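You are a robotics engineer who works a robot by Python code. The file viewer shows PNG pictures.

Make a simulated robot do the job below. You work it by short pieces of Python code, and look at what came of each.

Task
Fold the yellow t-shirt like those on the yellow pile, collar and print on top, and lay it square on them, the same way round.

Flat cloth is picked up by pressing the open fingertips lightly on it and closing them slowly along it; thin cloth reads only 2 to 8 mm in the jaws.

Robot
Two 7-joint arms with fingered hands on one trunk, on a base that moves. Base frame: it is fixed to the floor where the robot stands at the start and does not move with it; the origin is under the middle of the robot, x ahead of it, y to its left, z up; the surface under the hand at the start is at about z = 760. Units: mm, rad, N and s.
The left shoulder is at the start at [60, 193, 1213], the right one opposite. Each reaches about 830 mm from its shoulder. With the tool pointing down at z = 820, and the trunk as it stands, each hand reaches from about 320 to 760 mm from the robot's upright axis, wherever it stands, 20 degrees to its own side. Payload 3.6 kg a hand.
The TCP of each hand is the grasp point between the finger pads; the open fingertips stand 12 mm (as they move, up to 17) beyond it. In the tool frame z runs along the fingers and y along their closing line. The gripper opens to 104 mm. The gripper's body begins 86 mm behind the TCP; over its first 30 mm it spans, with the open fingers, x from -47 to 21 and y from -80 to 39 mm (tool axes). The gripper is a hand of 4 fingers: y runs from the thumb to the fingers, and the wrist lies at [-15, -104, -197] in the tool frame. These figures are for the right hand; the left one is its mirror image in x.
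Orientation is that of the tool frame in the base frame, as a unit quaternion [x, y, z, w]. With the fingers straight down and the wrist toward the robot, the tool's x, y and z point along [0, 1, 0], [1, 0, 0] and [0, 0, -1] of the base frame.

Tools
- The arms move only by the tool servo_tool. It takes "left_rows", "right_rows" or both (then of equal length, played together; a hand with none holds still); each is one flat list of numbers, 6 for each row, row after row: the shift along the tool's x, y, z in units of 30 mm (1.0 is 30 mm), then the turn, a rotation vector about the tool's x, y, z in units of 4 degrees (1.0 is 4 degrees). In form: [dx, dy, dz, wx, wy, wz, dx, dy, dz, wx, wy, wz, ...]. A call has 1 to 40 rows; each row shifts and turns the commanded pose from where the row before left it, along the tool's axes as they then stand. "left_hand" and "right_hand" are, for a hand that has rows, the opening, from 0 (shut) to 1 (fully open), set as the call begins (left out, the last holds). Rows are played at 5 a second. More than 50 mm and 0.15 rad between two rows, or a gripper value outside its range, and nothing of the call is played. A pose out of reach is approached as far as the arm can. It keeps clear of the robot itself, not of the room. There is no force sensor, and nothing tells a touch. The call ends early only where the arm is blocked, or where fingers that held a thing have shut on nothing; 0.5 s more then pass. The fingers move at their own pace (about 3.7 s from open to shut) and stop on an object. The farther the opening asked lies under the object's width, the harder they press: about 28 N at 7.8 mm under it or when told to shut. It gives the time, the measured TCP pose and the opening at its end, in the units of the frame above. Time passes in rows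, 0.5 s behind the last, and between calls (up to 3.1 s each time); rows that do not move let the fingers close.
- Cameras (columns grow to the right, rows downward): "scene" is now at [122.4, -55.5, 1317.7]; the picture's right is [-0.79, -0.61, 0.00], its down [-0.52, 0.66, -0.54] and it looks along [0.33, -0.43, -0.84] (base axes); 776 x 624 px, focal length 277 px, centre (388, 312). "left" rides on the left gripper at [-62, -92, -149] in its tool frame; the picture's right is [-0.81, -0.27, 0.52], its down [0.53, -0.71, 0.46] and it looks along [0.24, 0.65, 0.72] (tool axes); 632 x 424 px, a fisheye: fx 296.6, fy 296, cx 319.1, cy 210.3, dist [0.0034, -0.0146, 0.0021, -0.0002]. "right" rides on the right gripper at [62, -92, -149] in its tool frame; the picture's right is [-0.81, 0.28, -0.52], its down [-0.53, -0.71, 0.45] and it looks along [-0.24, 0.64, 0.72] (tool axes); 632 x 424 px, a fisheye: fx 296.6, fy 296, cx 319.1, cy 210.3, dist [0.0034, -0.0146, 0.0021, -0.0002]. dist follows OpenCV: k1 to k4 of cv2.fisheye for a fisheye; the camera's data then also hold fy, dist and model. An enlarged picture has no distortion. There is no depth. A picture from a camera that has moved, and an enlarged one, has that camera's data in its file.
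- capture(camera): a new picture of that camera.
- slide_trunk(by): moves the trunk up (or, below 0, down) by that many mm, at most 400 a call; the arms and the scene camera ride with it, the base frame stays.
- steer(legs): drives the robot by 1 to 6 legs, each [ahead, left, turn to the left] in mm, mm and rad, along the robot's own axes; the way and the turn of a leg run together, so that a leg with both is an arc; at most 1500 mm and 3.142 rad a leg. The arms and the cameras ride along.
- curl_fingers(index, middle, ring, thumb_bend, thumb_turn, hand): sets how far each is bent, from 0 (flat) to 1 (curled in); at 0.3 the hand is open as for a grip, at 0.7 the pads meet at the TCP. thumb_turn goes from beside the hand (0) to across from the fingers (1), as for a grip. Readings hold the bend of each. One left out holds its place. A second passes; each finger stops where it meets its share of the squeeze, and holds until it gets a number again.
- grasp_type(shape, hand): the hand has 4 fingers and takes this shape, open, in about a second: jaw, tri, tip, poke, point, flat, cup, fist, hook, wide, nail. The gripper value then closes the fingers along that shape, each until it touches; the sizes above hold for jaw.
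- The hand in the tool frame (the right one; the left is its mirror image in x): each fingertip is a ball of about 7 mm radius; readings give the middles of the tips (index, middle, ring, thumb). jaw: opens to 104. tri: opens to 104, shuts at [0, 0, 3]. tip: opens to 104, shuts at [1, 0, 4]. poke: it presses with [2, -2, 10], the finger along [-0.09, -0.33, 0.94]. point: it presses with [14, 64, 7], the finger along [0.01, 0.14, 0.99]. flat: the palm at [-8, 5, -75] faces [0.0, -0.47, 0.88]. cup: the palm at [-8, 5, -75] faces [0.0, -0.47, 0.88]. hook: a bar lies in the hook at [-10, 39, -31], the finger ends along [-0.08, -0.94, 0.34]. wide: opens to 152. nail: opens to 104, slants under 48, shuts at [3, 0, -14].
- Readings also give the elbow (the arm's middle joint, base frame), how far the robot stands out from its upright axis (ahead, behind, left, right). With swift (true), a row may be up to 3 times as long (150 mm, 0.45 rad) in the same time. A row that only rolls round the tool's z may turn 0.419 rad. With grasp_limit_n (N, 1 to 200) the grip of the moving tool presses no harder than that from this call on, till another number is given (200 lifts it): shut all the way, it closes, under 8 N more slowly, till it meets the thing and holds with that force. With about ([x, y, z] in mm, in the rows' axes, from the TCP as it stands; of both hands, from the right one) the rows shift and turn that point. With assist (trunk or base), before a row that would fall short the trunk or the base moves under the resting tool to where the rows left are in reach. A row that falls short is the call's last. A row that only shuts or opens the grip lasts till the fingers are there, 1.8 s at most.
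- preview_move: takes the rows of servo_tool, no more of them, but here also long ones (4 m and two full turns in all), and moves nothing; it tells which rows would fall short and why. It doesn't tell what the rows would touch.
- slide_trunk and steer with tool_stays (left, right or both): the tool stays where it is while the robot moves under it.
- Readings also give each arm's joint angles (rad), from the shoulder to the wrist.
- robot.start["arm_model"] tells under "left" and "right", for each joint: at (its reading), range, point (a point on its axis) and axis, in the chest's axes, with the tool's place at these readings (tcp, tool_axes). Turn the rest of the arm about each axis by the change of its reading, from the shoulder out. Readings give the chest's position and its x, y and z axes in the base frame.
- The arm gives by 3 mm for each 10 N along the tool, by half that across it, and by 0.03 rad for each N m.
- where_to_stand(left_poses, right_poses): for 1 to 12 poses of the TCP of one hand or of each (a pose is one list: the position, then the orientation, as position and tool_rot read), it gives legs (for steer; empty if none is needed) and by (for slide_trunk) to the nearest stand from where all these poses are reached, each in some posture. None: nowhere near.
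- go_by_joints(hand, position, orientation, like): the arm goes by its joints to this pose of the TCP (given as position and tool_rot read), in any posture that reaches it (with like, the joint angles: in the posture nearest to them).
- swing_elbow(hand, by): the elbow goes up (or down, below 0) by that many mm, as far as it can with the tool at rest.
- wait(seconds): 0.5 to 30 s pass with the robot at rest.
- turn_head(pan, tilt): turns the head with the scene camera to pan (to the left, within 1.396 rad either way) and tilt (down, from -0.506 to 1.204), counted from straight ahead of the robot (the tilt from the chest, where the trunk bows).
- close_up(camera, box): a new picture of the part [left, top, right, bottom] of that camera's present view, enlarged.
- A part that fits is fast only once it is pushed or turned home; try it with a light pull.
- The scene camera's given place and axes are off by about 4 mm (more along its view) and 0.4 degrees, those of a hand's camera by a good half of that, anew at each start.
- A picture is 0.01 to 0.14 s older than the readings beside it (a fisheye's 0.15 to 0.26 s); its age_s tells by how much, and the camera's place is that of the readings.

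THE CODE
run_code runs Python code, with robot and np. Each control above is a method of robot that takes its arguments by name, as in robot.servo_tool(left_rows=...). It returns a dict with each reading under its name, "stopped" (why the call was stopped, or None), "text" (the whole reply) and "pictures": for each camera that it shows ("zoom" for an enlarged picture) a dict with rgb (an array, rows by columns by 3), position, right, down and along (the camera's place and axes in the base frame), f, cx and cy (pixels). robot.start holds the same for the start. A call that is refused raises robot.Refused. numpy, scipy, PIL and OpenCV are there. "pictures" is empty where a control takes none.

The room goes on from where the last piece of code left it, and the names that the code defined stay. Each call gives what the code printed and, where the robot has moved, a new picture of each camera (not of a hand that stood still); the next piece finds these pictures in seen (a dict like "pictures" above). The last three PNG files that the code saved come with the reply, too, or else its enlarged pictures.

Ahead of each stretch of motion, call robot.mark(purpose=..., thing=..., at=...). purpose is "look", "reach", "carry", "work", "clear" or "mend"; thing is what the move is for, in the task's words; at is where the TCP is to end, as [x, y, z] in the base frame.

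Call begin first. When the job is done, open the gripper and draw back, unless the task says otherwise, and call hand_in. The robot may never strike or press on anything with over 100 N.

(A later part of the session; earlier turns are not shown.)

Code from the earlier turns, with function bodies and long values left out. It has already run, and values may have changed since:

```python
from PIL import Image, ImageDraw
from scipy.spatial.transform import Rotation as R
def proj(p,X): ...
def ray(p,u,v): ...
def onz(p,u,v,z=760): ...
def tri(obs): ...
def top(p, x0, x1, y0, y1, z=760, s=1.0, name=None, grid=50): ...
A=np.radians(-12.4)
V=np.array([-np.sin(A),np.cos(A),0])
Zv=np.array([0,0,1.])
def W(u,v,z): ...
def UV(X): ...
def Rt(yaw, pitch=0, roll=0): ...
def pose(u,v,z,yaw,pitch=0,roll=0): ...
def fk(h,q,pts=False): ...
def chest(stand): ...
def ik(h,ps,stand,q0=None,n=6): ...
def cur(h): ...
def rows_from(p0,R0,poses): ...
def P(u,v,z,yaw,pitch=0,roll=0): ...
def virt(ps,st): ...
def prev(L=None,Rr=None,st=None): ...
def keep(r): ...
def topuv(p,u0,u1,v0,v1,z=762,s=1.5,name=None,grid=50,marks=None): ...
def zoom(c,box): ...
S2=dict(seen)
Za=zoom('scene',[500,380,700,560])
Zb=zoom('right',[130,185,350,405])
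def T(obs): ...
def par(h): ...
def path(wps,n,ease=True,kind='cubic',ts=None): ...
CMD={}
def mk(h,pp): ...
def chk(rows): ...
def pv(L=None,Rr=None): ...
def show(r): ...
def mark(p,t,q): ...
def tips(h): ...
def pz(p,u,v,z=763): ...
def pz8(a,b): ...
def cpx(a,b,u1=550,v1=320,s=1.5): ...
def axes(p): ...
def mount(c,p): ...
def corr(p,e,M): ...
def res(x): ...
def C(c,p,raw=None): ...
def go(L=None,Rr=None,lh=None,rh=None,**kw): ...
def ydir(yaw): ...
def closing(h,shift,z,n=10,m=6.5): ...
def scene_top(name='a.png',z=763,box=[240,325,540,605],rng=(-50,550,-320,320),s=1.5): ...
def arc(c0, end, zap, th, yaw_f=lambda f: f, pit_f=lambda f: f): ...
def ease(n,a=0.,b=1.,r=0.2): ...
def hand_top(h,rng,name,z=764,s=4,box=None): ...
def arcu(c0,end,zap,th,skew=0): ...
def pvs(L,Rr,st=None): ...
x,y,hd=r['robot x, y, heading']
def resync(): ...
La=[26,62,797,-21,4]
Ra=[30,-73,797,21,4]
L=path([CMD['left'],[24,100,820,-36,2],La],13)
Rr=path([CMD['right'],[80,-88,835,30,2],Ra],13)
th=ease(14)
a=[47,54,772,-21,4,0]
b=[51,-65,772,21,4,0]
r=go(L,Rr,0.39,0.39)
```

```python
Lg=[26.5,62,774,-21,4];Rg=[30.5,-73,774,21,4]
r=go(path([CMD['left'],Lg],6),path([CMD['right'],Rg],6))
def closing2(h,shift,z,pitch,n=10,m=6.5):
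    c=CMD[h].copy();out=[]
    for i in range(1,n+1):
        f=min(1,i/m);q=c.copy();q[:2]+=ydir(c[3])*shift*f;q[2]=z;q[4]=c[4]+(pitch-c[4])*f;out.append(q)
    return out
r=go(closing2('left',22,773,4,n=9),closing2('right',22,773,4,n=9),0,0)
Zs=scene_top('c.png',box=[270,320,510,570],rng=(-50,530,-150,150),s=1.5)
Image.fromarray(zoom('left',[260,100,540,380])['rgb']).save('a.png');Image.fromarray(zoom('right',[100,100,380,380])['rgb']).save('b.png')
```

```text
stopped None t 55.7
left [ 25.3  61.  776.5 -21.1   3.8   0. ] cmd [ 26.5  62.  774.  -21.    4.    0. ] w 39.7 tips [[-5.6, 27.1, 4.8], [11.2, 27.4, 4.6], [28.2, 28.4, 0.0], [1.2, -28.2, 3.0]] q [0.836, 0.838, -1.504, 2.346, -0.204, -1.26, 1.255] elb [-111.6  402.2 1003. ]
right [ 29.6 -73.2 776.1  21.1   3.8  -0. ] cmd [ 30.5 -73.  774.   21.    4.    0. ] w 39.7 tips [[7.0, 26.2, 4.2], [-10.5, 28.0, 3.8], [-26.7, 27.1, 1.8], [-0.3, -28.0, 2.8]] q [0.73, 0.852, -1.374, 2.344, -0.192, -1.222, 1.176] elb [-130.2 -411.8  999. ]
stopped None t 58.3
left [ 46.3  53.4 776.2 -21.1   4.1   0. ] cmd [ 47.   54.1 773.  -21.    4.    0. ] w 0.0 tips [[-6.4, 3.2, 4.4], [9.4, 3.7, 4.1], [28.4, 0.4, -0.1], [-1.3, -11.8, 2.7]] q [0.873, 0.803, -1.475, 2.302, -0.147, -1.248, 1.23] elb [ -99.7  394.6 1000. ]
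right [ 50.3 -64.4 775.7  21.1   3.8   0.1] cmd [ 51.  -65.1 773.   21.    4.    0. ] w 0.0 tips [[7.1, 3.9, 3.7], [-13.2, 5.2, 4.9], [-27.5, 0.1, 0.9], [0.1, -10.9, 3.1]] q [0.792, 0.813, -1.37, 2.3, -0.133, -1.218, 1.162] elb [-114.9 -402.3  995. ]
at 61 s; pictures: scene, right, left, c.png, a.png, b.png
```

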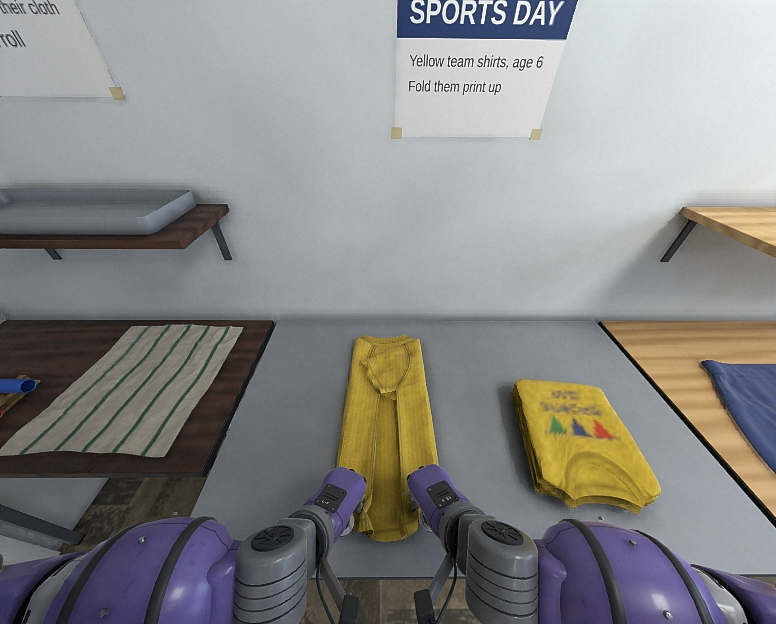

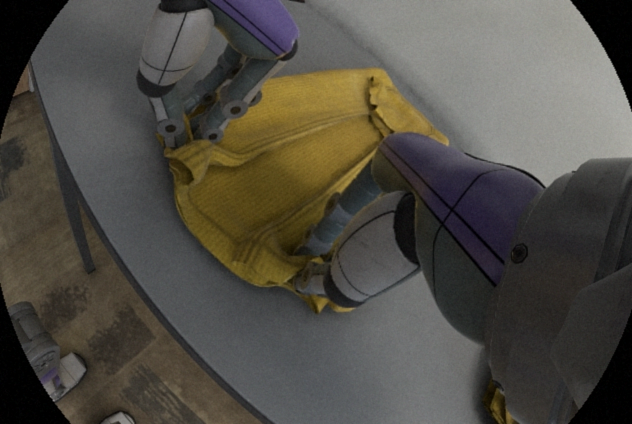

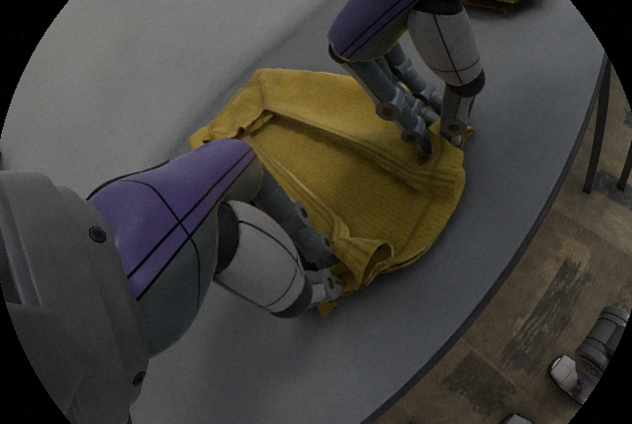

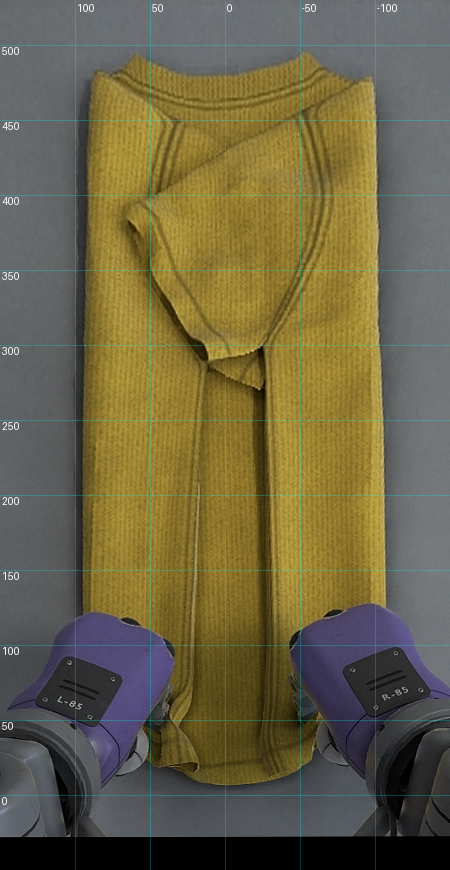

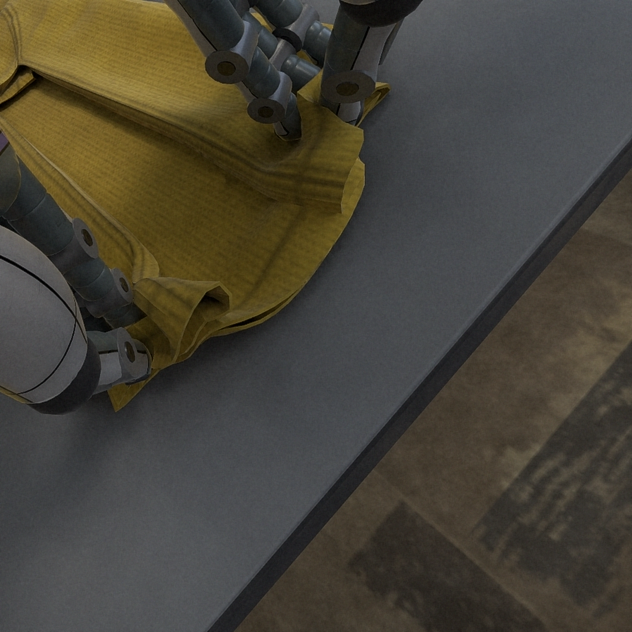

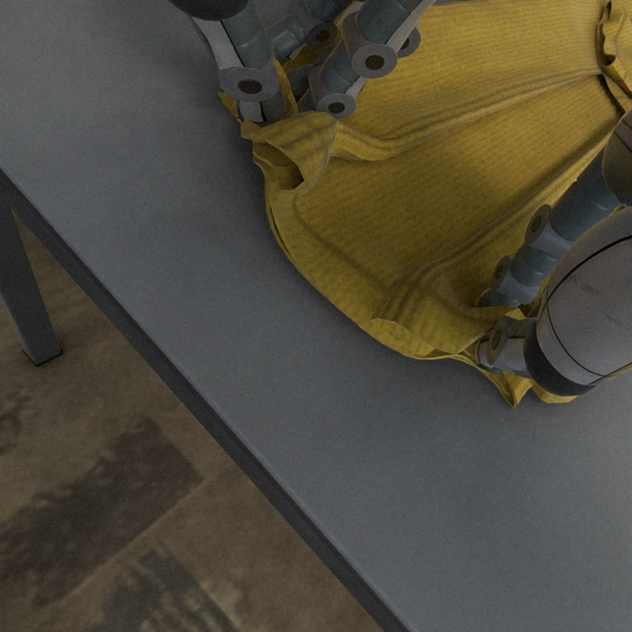

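```python
Le=[408,57,812,-22,-5];Re=[406,-66,812,22,-5]
L0=CMD['left'].copy();R0=CMD['right'].copy()
th=ease(30)
L=arc(L0,Le,945,th);Rr=arc(R0,Re,945,th)
if pvs(L,Rr):
    mark('work','fold the yellow t-shirt in half, hem to shoulders',Le)
    r=go(L,Rr)
    Zs=scene_top('c.png',z=775,box=[310,320,470,470],rng=(200,540,-150,150),s=2.5)
```

```text
every row is in reach
stopped None t 69.3
left [407.2  55.9 813.1 -22.   -4.6   0.1] cmd [408.  57. 812. -22.  -5.   0.] w 0.0 tips [[-5.8, 4.4, 4.3], [9.4, 3.7, 4.1], [28.4, 0.4, -0.1], [-1.3, -11.8, 2.7]] q [1.487, 0.185, -1.136, 0.771, 0.902, -0.873, 0.173] elb [  72.5  221.5 1074. ]
right [405.2 -65.5 812.4  22.   -5.    0. ] cmd [406. -66. 812.  22.  -5.   0.] w 0.0 tips [[7.3, 4.0, 5.0], [-13.9, 4.4, 4.5], [-26.9, -0.8, 1.7], [0.0, -10.5, 3.1]] q [1.456, 0.188, -1.061, 0.791, 0.852, -0.902, 0.152] elb [  69.1 -228.7 1067. ]
at 70 s; pictures: scene, right, left, c.png
```

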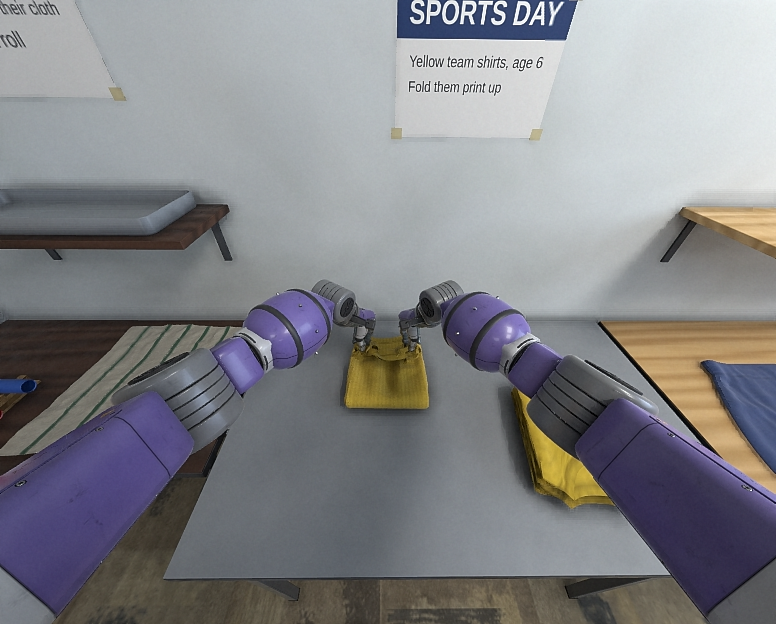

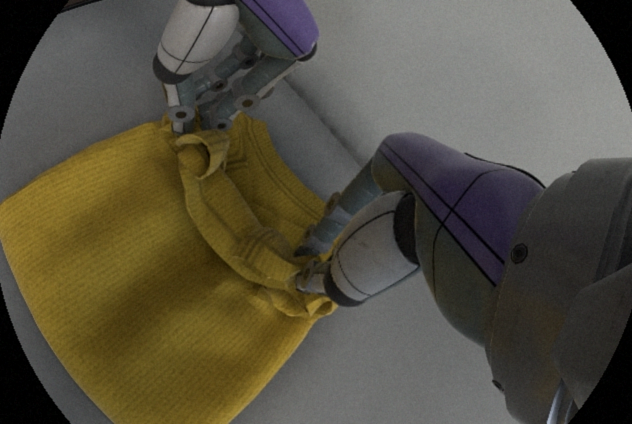

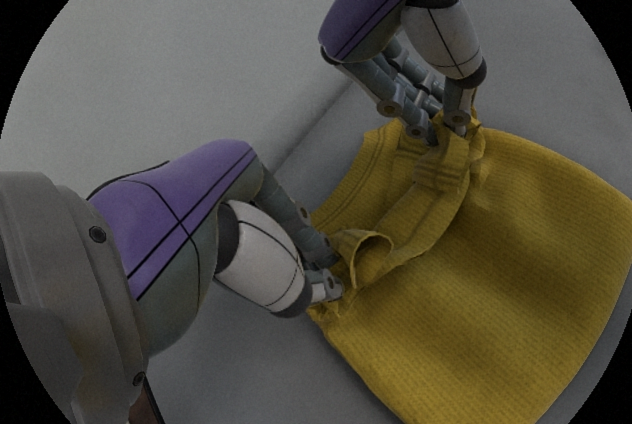

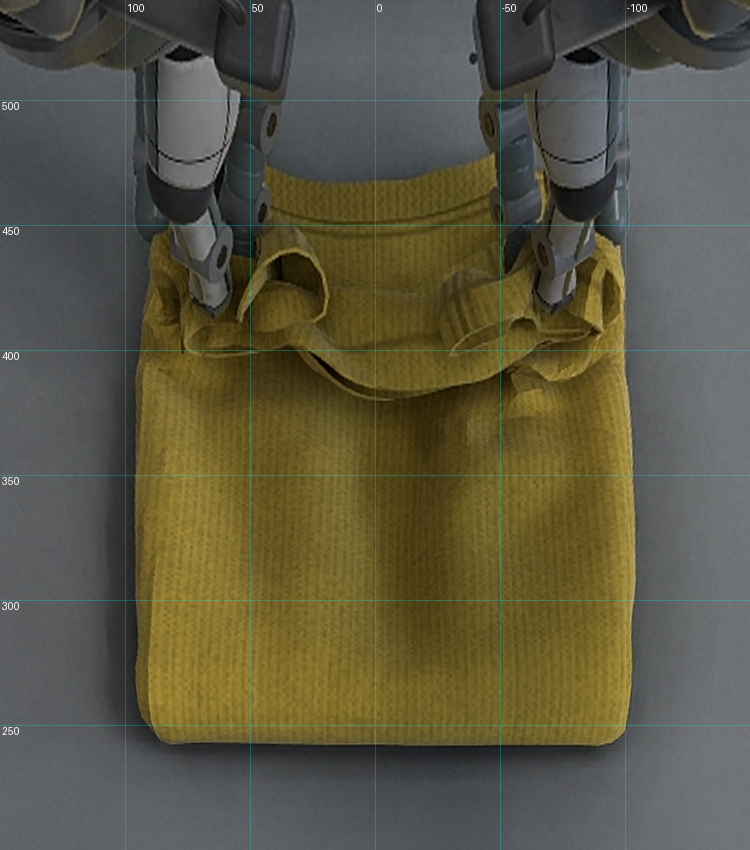

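```python
def rel(u0,v,sg):
    y=22*sg
    a=[[u0+4,v,812,y,-5],[u0+7,v,812,y,-4],[u0+9,v,812,y,-3],[u0+11,v,812,y,-1],[u0+16,v,812,y,1],[u0+25,v,812,y,4],[u0+37,v,813,y,7],[u0+48,v,816,y,9],[u0+54,v,824,y,10]]
    a+=list(path([a[-1],[u0+50,v-4*sg,860,y,10],[u0-20,v-12*sg,890,y+3*sg,8],[u0-110,v-22*sg,880,y+6*sg,8]],11,ease=False,ts=[0,0.22,0.6,1]))
    return a
L=rel(408,57,-1);Rr=rel(406,-66,1)
if pvs(L,Rr):
    mark('clear','hem of the yellow t-shirt',L[-1])
    r=go(L,Rr,0.3,0.3)
    Zs=scene_top('c.png',z=775,box=[310,320,470,470],rng=(200,540,-150,150),s=2.5)
```

```text
every row is in reach
stopped None t 74.6
left [297.2  78.7 880.9 -27.8   8.   -0. ] cmd [298.  79. 880. -28.   8.   0.] w 29.1 tips [[-6.6, 22.6, 4.1], [10.7, 21.6, 3.8], [27.7, 23.0, 0.4], [0.1, -23.2, 2.8]] q [1.295, 0.7, -1.122, 1.778, 0.667, -0.939, 0.574] elb [  -2.3  371.  1058. ]
right [295.4 -88.  880.   28.1   8.   -0.1] cmd [296. -88. 880.  28.   8.   0.] w 32.3 tips [[6.1, 23.5, 3.7], [-11.3, 22.6, 3.3], [-27.0, 23.3, 0.1], [-0.1, -23.8, 2.9]] q [1.222, 0.688, -1.026, 1.789, 0.656, -0.97, 0.511] elb [ -10.5 -374.2 1045. ]
at 75 s; pictures: scene, right, left, c.png
```

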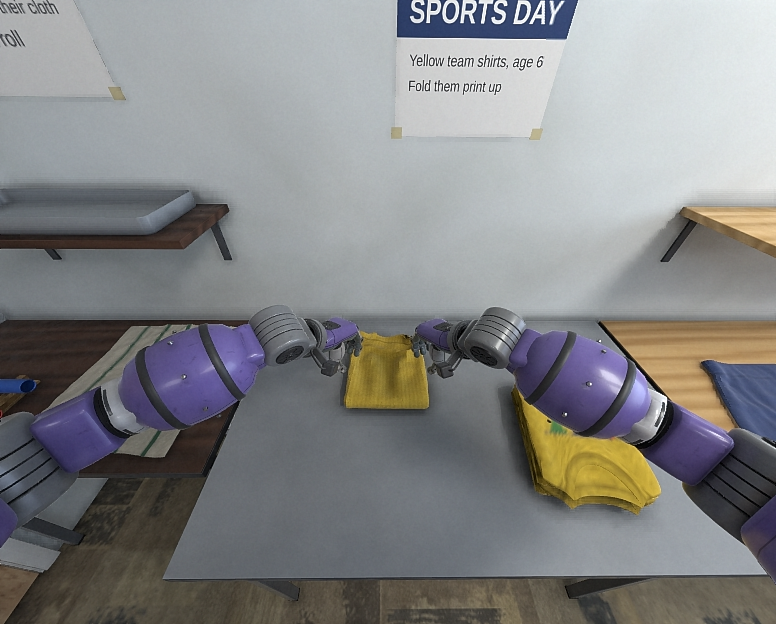

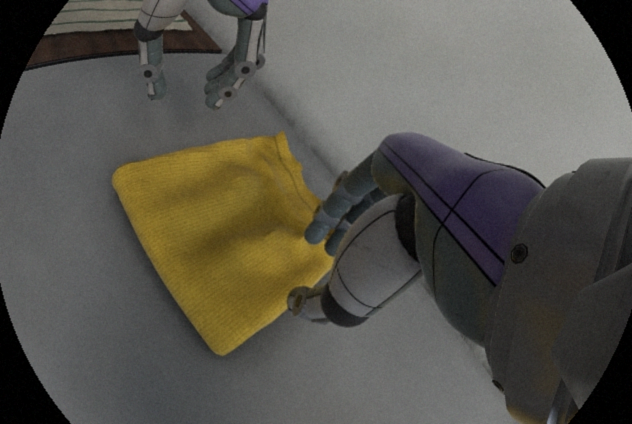

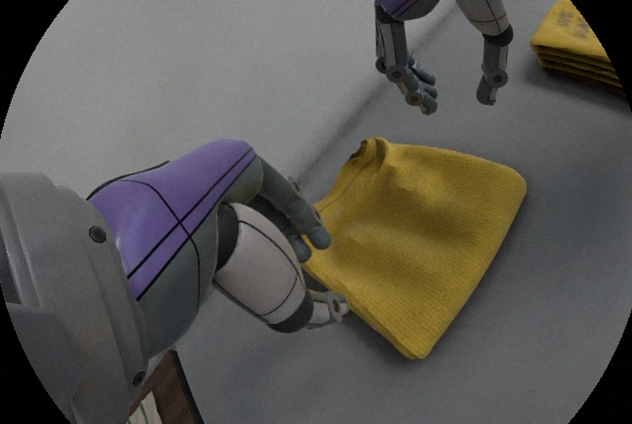

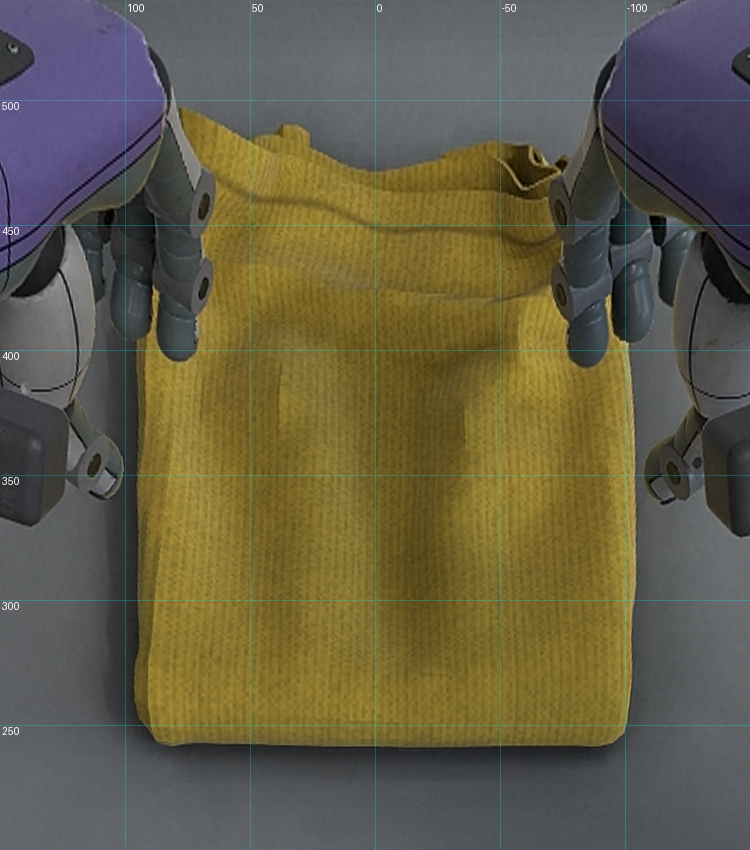

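```python
S5=dict(seen)
Zl=zoom('left',[290,120,550,380]);Zr=zoom('right',[90,110,350,370]);Zl2=zoom('left',[500,0,632,130])
```

```text
at 75 s; pictures: 155_zoom.png, 156_zoom.png, 157_zoom.png
```

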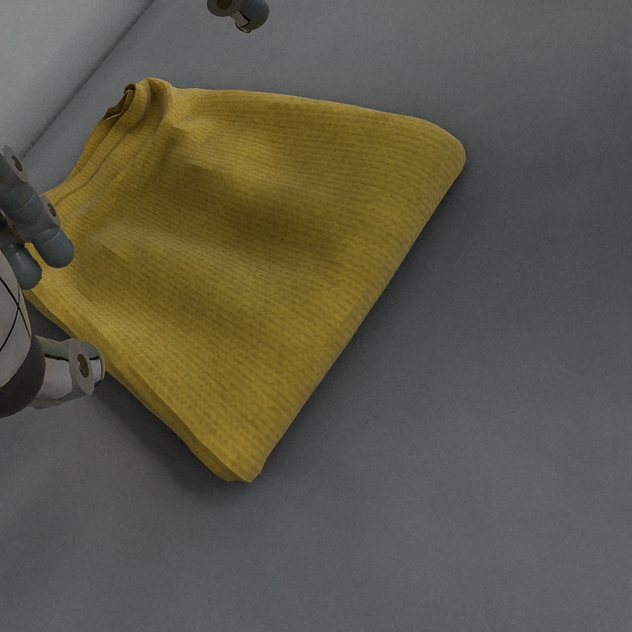

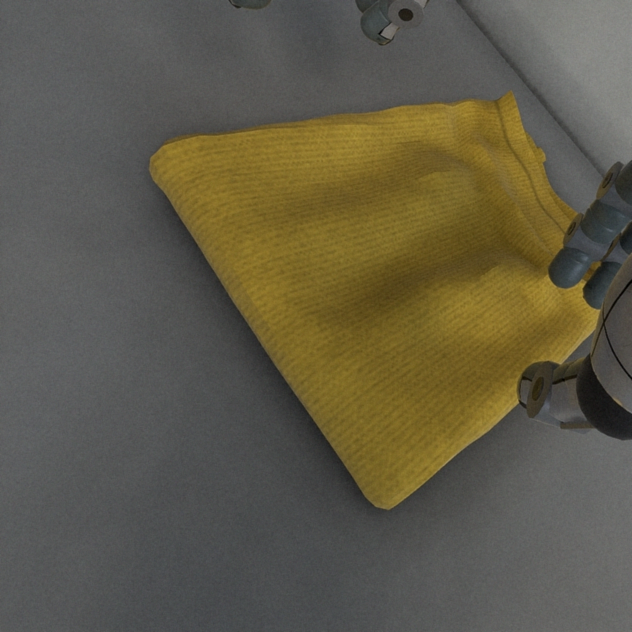

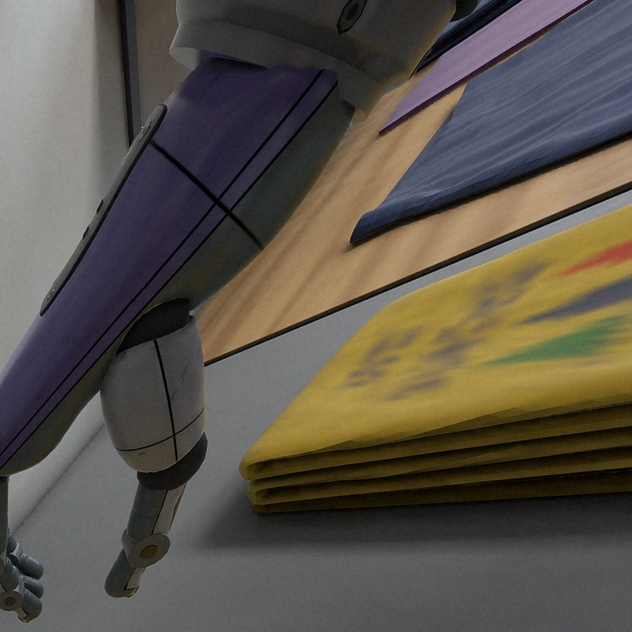

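```python
cl=C('left',Zl,S5['left']);cr=C('right',Zr,S5['right'])
print('nearL',T([(cl,243,478),(cr,153,160)]));print('nearR',T([(cl,464,155),(cr,385,507)]))
a=topuv(cl,200,520,-130,130,z=772,s=2,name='a.png',grid=20);b=topuv(cr,200,520,-130,130,z=772,s=2,name='b.png',grid=20)
I=Image.new('RGB',(1040,640));I.paste(Image.open('a.png'),(0,0));I.paste(Image.open('b.png'),(520,0));I.save('a.png')
cZa=C('scene',Za,S2['scene']);cZb=C('right',Zb,S2['right'])
topuv(cZa,20,330,-520,-250,z=810,s=2.2,name='b.png',grid=20);topuv(cZb,20,330,-520,-250,z=810,s=2.2,name='c.png',grid=20)
I=Image.new('RGB',(1190,682));I.paste(Image.open('b.png'),(0,0));I.paste(Image.open('c.png'),(595,0));I.save('b.png')
import os;os.remove('c.png')
cl2=C('left',Zl2,S5['left'])
print('FL',T([(cl2,241,466),(cZa,128,62),(cZb,388,40)]),'green',T([(cl2,484,363),(cZa,272,189),(cZb,394,164)]))
```

```text
nearL (array([247.2,  87.6, 781.2]), array([0.5, 0.5]))
nearR (array([252. , -99.3, 764.3]), array([0.1, 0.1]))
FL (array([ 295.3, -304.9,  805.7]), array([3.7, 3.1, 2.3])) green (array([ 206.6, -352.8,  810.8]), array([1. , 2.2, 1.5]))
at 75 s; pictures: a.png, b.png
```

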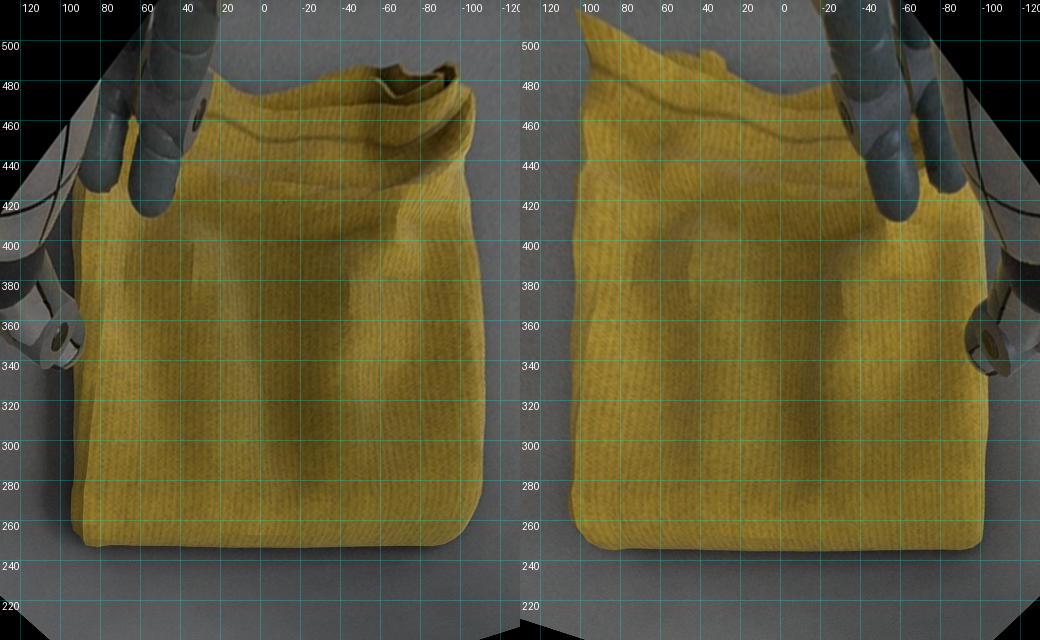

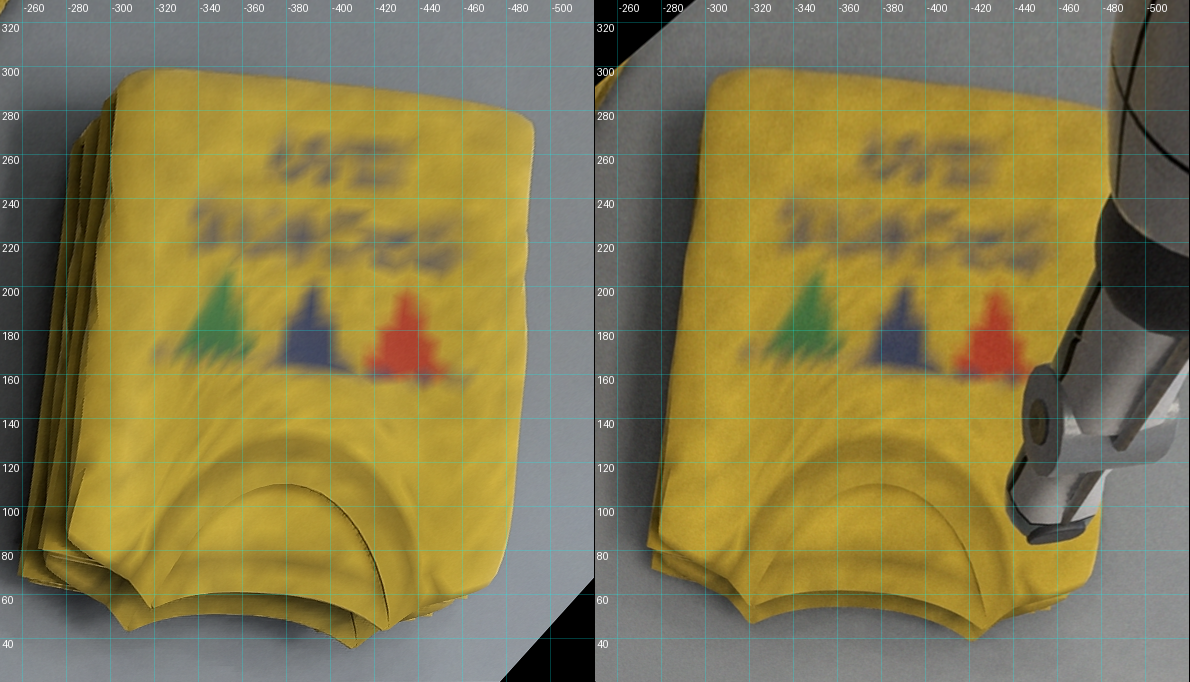

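```python
Lg=[256,62,776,-21,13];Rg=[255,-70,776,21,13]
La=[254,62,802,-21,13];Ra=[253,-70,802,21,13]
L=path([CMD['left'],[262,66,838,-23,12],La],9);Rr=path([CMD['right'],[261,-74,838,23,12],Ra],9)
if pvs(list(L)+[Lg],list(Rr)+[Rg]):
    mark('reach','folded end of the yellow t-shirt',Lg)
    r=go(L,Rr,0.4,0.4)
    ZL=hand_top('left',(200,340,-130,110),'a.png',z=772,box=[200,100,560,420]);ZR=hand_top('right',(200,340,-130,110),'b.png',z=772,box=[80,100,440,420])
    print(tips('left'),tips('right'))
```

```text
every row is in reach
stopped None t 76.9
left [253.8  60.9 801.5 -21.   12.9   0.1] cmd [254.  62. 802. -21.  13.   0.] w 39.7 tips [[-6.7, 28.6, 3.3], [10.8, 27.7, 4.0], [26.7, 27.5, -0.3], [-0.3, -29.1, 1.9]] q [0.995, 0.646, -1.094, 1.829, 0.173, -0.885, 0.864] elb [-51.5 357.1 997. ]
right [252.5 -69.8 801.4  21.1  12.9  -0.1] cmd [253. -70. 802.  21.  13.   0.] w 41.6 tips [[7.1, 26.5, 4.5], [-10.8, 28.0, 3.4], [-27.4, 28.3, -0.2], [0.1, -29.0, 3.7]] q [0.939, 0.637, -1.023, 1.836, 0.182, -0.888, 0.801] elb [ -60.6 -360.6  989. ]
[[278.1  44.4 804.7]
 [283.7  61.  803.8]
 [288.4  76.3 808. ]
 [227.7  70.7 793.1]] [[275.  -53.5 802.9]
 [282.5 -69.8 804.4]
 [288.  -85.4 808. ]
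 [226.9 -79.6 791.3]]
at 77 s; pictures: scene, right, left, a.png, b.png
```

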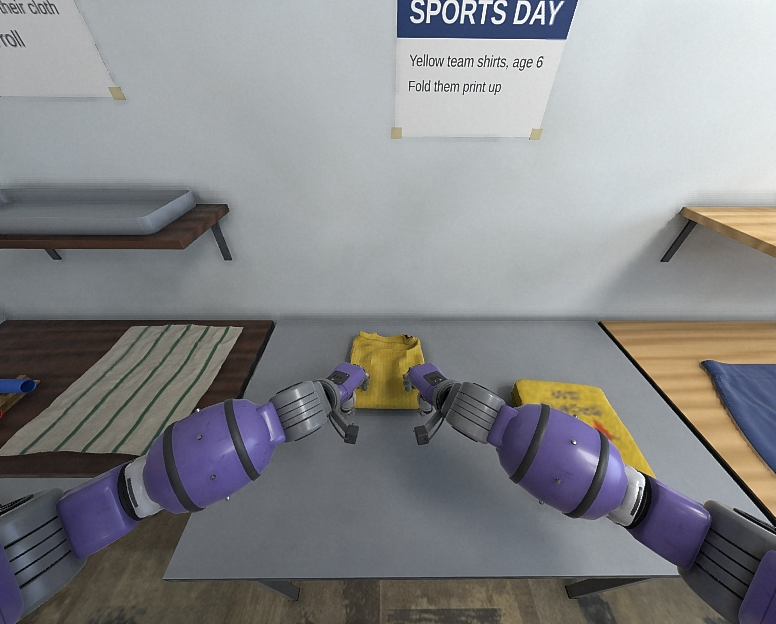

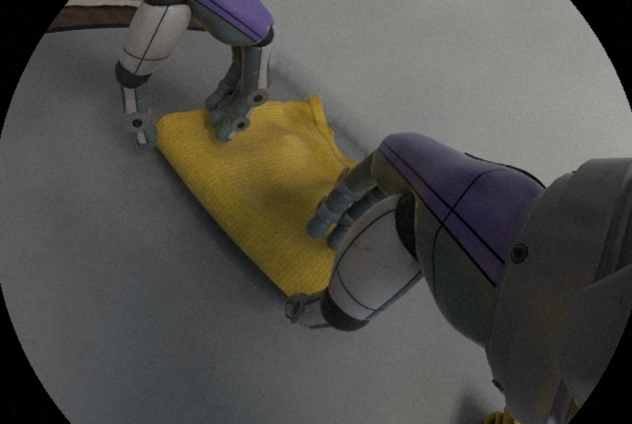

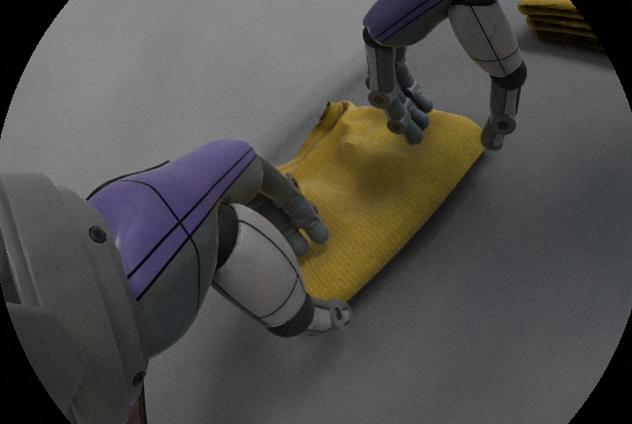

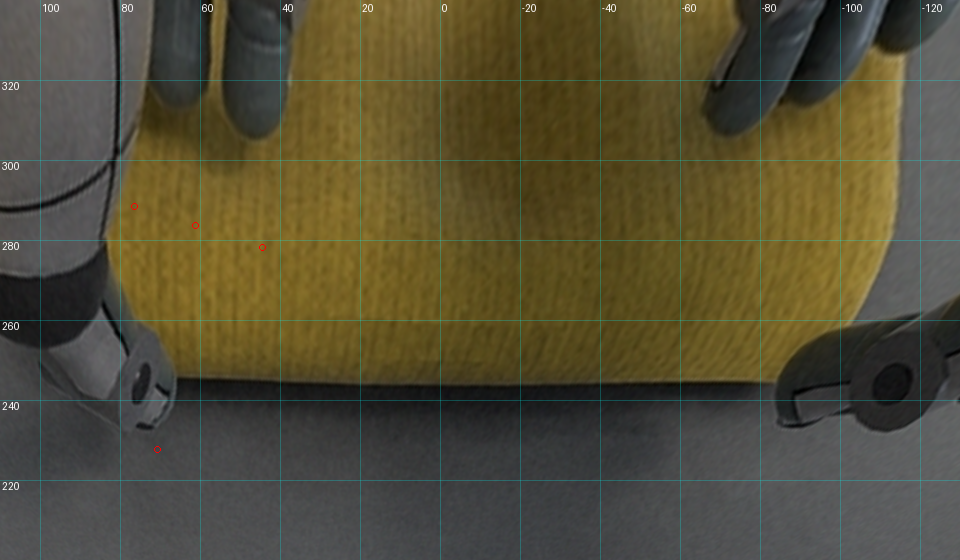

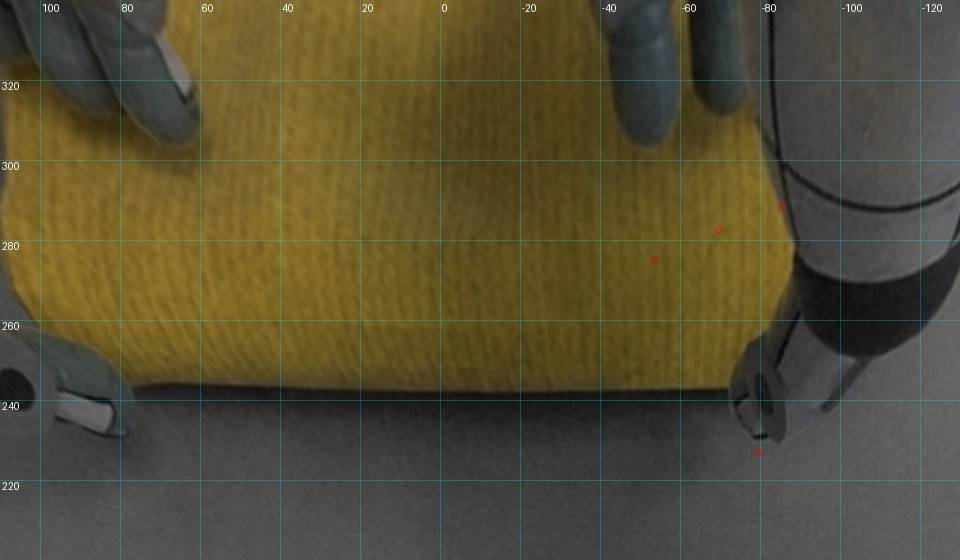

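```python
Lg=[255.5,63,776.5,-21,13];Rg=[256,-70,776.5,21,13]
r=go(path([CMD['left'],Lg],6),path([CMD['right'],Rg],6))
print(tips('left'),tips('right'))
Image.fromarray(zoom('left',[260,90,540,370])['rgb']).save('a.png');Image.fromarray(zoom('right',[100,90,380,370])['rgb']).save('b.png')
```

```text
stopped None t 78.5
left [254.7  62.  779.2 -21.1  13.    0.1] cmd [255.5  63.  776.5 -21.   13.    0. ] w 40.3 tips [[-6.7, 28.6, 3.3], [10.8, 27.7, 4.0], [26.7, 27.5, -0.3], [0.9, -28.0, 2.4]] q [0.981, 0.63, -1.119, 1.758, 0.134, -0.82, 0.885] elb [-53.5 352.5 993. ]
right [255.2 -69.1 777.9  21.1  13.   -0. ] cmd [256.  -70.  776.5  21.   13.    0. ] w 41.9 tips [[7.1, 26.5, 4.5], [-10.8, 28.0, 3.4], [-27.4, 28.3, -0.2], [0.1, -29.0, 3.7]] q [0.915, 0.606, -1.026, 1.754, 0.148, -0.822, 0.799] elb [ -63.3 -353.   982. ]
[[279.   45.5 782.4]
 [284.6  62.1 781.5]
 [289.3  77.3 785.7]
 [230.1  72.5 770.6]] [[277.7 -52.8 779.5]
 [285.2 -69.1 780.9]
 [290.7 -84.7 784.5]
 [229.6 -78.9 767.8]]
at 79 s; pictures: scene, right, left, a.png, b.png
```

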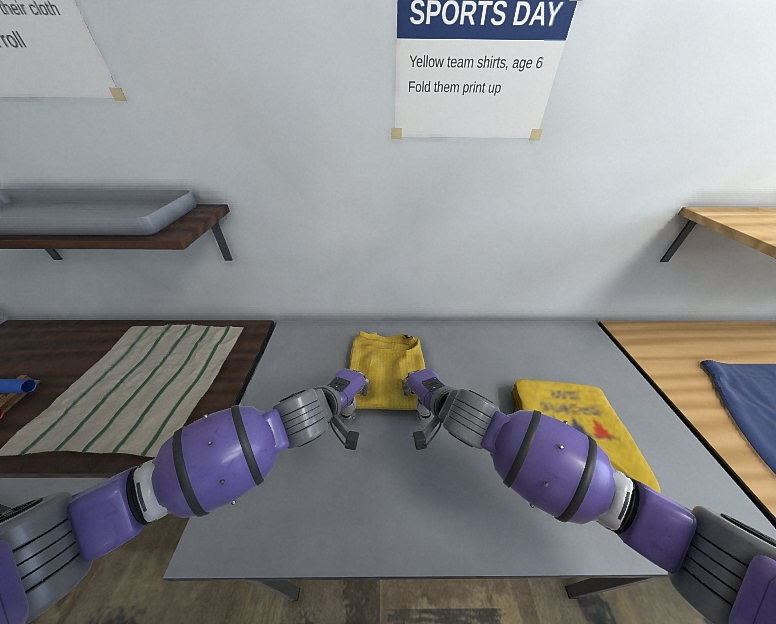

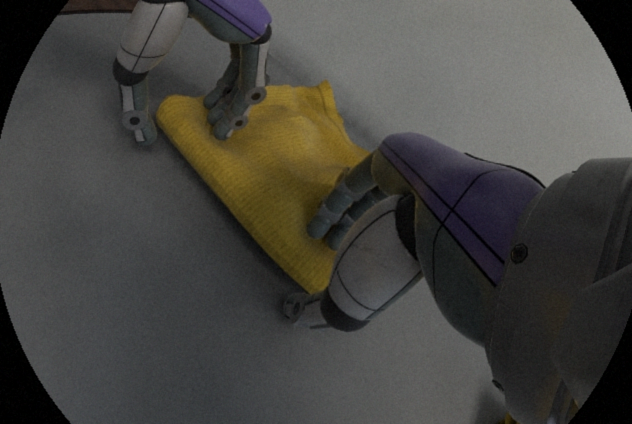

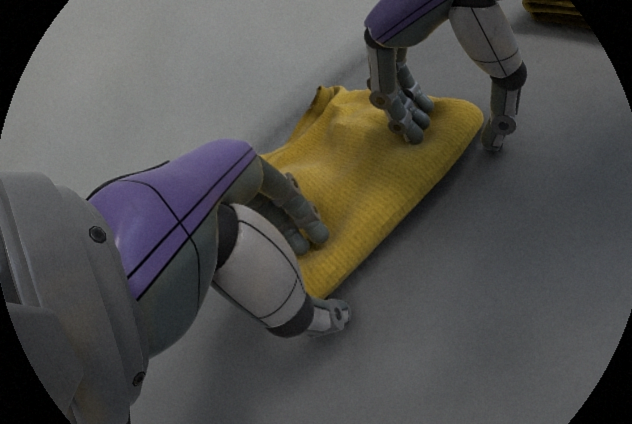

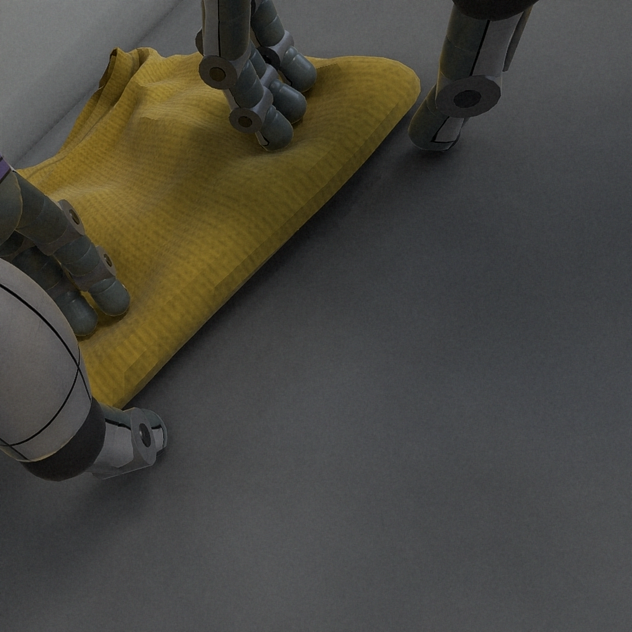

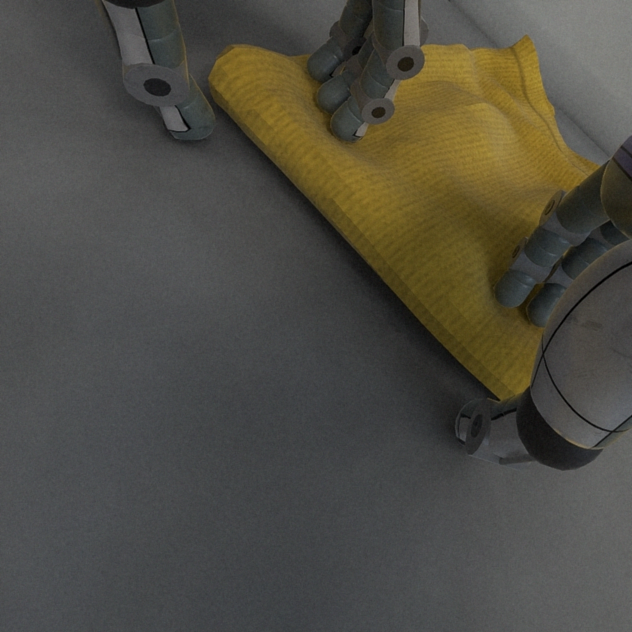

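```python
def scoop(h,n=10,m=6):
    c=CMD[h].copy();out=[]
    def off(y,p): # finger centre from TCP: along heading, up
        a=np.radians(p);return np.array([y*np.cos(a)+4*np.sin(a),y*np.sin(a)-4*np.cos(a)])
    o0=off(27.5,c[4])
    for i in range(1,n+1):
        f=min(1,i/m);q=c.copy();q[4]=13+9*f;o=off(27.5-20.5*f,q[4])
        q[:2]+=ydir(c[3])*(o0[0]-o[0]);q[2]=c[2]+o0[1]-o[1]+0.5;out.append(q)
    return out
L=scoop('left');Rr=scoop('right');print(L[-1],Rr[-1])
r=go(L,Rr,0,0)
print(tips('left'),tips('right'))
Image.fromarray(zoom('left',[260,90,540,370])['rgb']).save('a.png');Image.fromarray(zoom('right',[100,90,380,370])['rgb']).save('b.png')
```

```text
[273.9  55.9 780.4 -21.   22.    0. ] [274.4 -62.9 780.4  21.   22.    0. ]
stopped None t 81.0
left [273.1  54.6 781.5 -21.3  22.1  -0.2] cmd [273.9  55.9 780.4 -21.   22.    0. ] w 0.0 tips [[-7.2, 5.2, 4.9], [13.3, 4.7, 4.3], [27.7, 0.9, 0.1], [0.2, -12.6, 4.4]] q [0.89, 0.595, -1.044, 1.707, -0.086, -0.665, 0.967] elb [-70.1 343.8 976. ]
right [273.  -62.5 781.   21.4  21.8  -0.2] cmd [274.4 -62.9 780.4  21.   22.    0. ] w 0.0 tips [[6.4, 3.0, 4.6], [-13.7, 3.0, 4.6], [-28.4, 0.7, 0.4], [1.2, -13.0, 4.5]] q [0.834, 0.571, -0.96, 1.71, -0.052, -0.667, 0.867] elb [ -79.5 -344.3  967. ]
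[[276.7  45.5 778.9]
 [283.5  64.8 779.2]
 [284.   80.1 781.7]
 [263.9  58.4 772.7]] [[274.9 -54.9 777.8]
 [282.2 -73.7 777.9]
 [284.1 -88.7 781. ]
 [262.9 -65.2 772. ]]
at 81 s; pictures: scene, right, left, a.png, b.png
```

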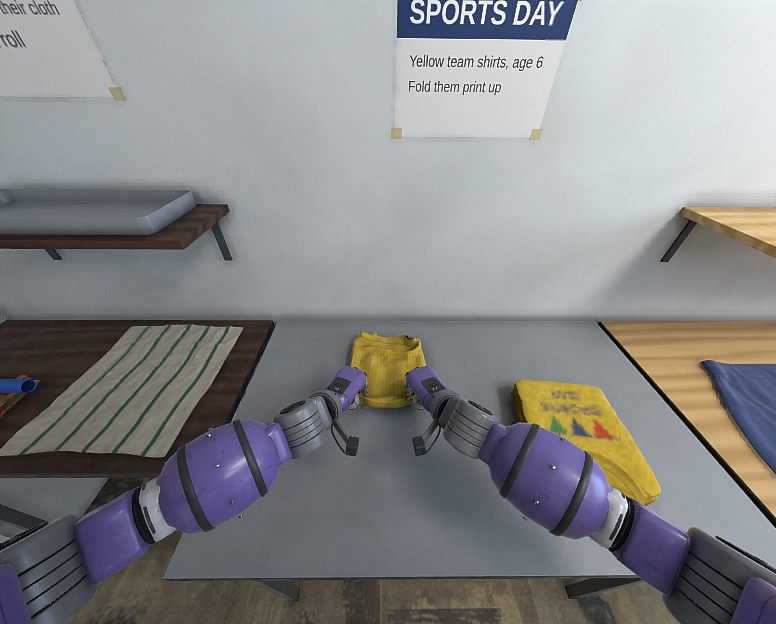

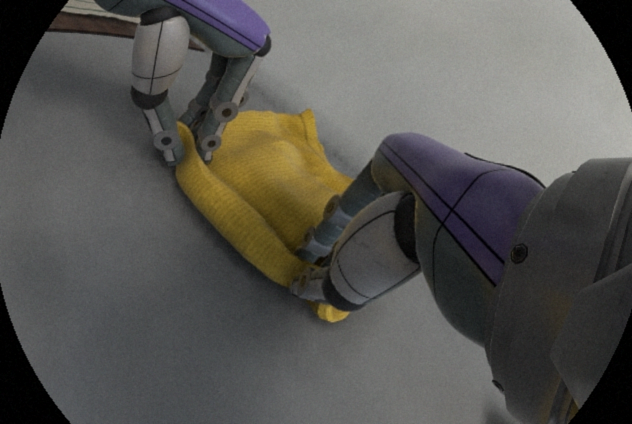

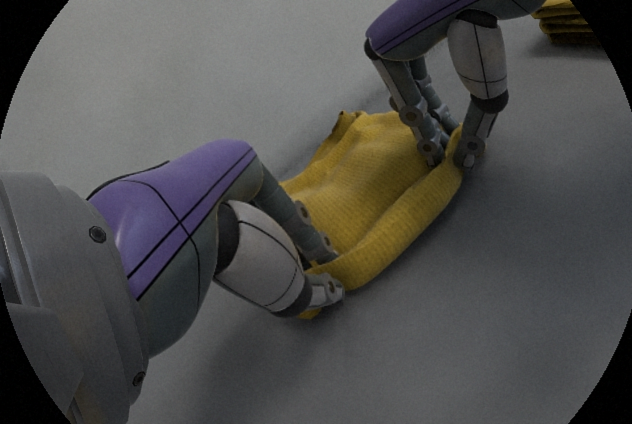

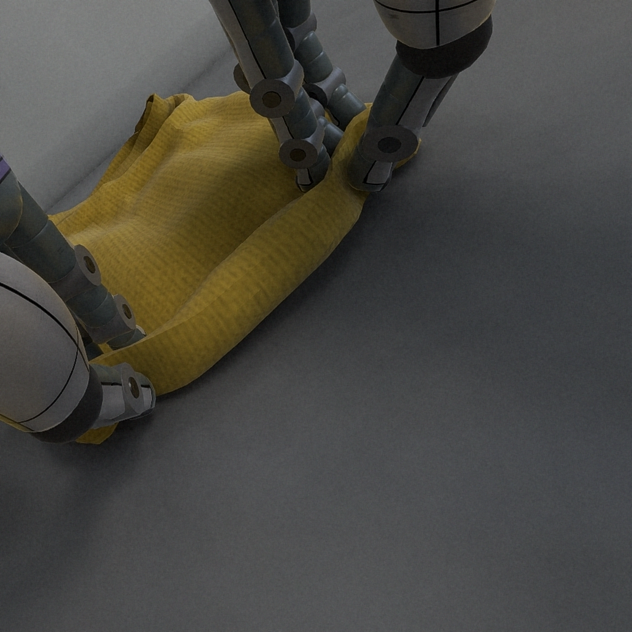

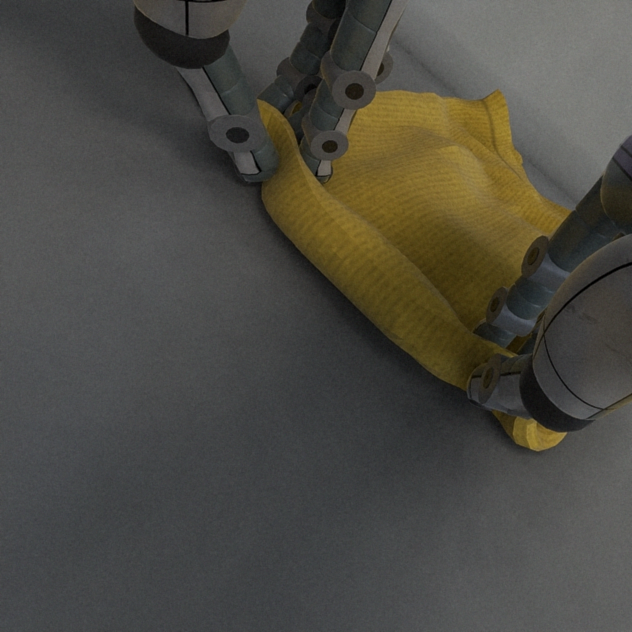

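```python
def topar(p,Rr):
    a=(Rt(0).inv()*Rr).as_euler('ZXY',degrees=True);return np.array([*UV(p),-a[0],-a[1],a[2]])
def carrier(c,half=59.4,lp=22,ly=21):
    # c = u,v,z,heading,global pitch
    u,v,z,ps,ph=c[:5];out=[]
    G=R.from_rotvec(Zv*np.radians(ps))*R.from_rotvec(-V*np.radians(ph))
    for sg in(1,-1):
        out.append(topar(W(u,v,z)+G.apply(V*half*sg),G*Rt(-ly*sg,lp)))
    return out
def cpath(wps,n,**k):
    pp=path(wps,n,**{a:b for a,b in k.items() if a in('ease','kind','ts')})
    o=[carrier(q,half=59.4+q[5]) for q in pp];return [a for a,b in o],[b for a,b in o]
print(carrier([274.1,-3.5,780.4,0,0]),carrier([274.1,-3.5,780.4,0,-20]))
c0=[274.1,-3.5,780.4,0,0,0];c1=[292,-3.5,890,0,-6,1.5]
L,Rr=cpath([c0,[278,-3.5,830,0,-2,1],c1],12)
if pvs(L,Rr):
    mark('carry','the folded yellow t-shirt to the yellow pile',[250,-395,835])
    r=go(L,Rr)
```

```text
[array([274.1,  55.9, 780.4, -21. ,  22. ,   0. ]), array([274.1, -62.9, 780.4,  21. ,  22. ,   0. ])] [array([274.1,  55.9, 780.4, -19.4,   3.2,  -7.1]), array([274.1, -62.9, 780.4,  19.4,   3.2,   7.1])]
every row is in reach
stopped None t 83.9
left [291.6  56.8 890.4 -20.4  16.6  -2.1] cmd [292.   57.4 890.  -20.3  16.4  -2.2] w 0.0 tips [[-7.2, 5.2, 4.9], [12.0, 4.4, 5.4], [27.7, -0.3, 0.6], [0.2, -12.6, 4.4]] q [1.161, 0.67, -1.052, 1.892, 0.349, -0.955, 0.827] elb [ -20.2  363.9 1030. ]
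right [291.5 -63.7 889.5  20.5  16.4   2.1] cmd [292.  -64.4 890.   20.3  16.4   2.2] w 0.0 tips [[5.7, 3.1, 4.1], [-12.3, 3.3, 5.0], [-27.7, 0.1, -0.1], [-0.5, -13.1, 3.0]] q [1.094, 0.641, -0.962, 1.892, 0.353, -0.977, 0.75] elb [ -27.4 -362.5 1016. ]
at 84 s; pictures: scene, right, left
```

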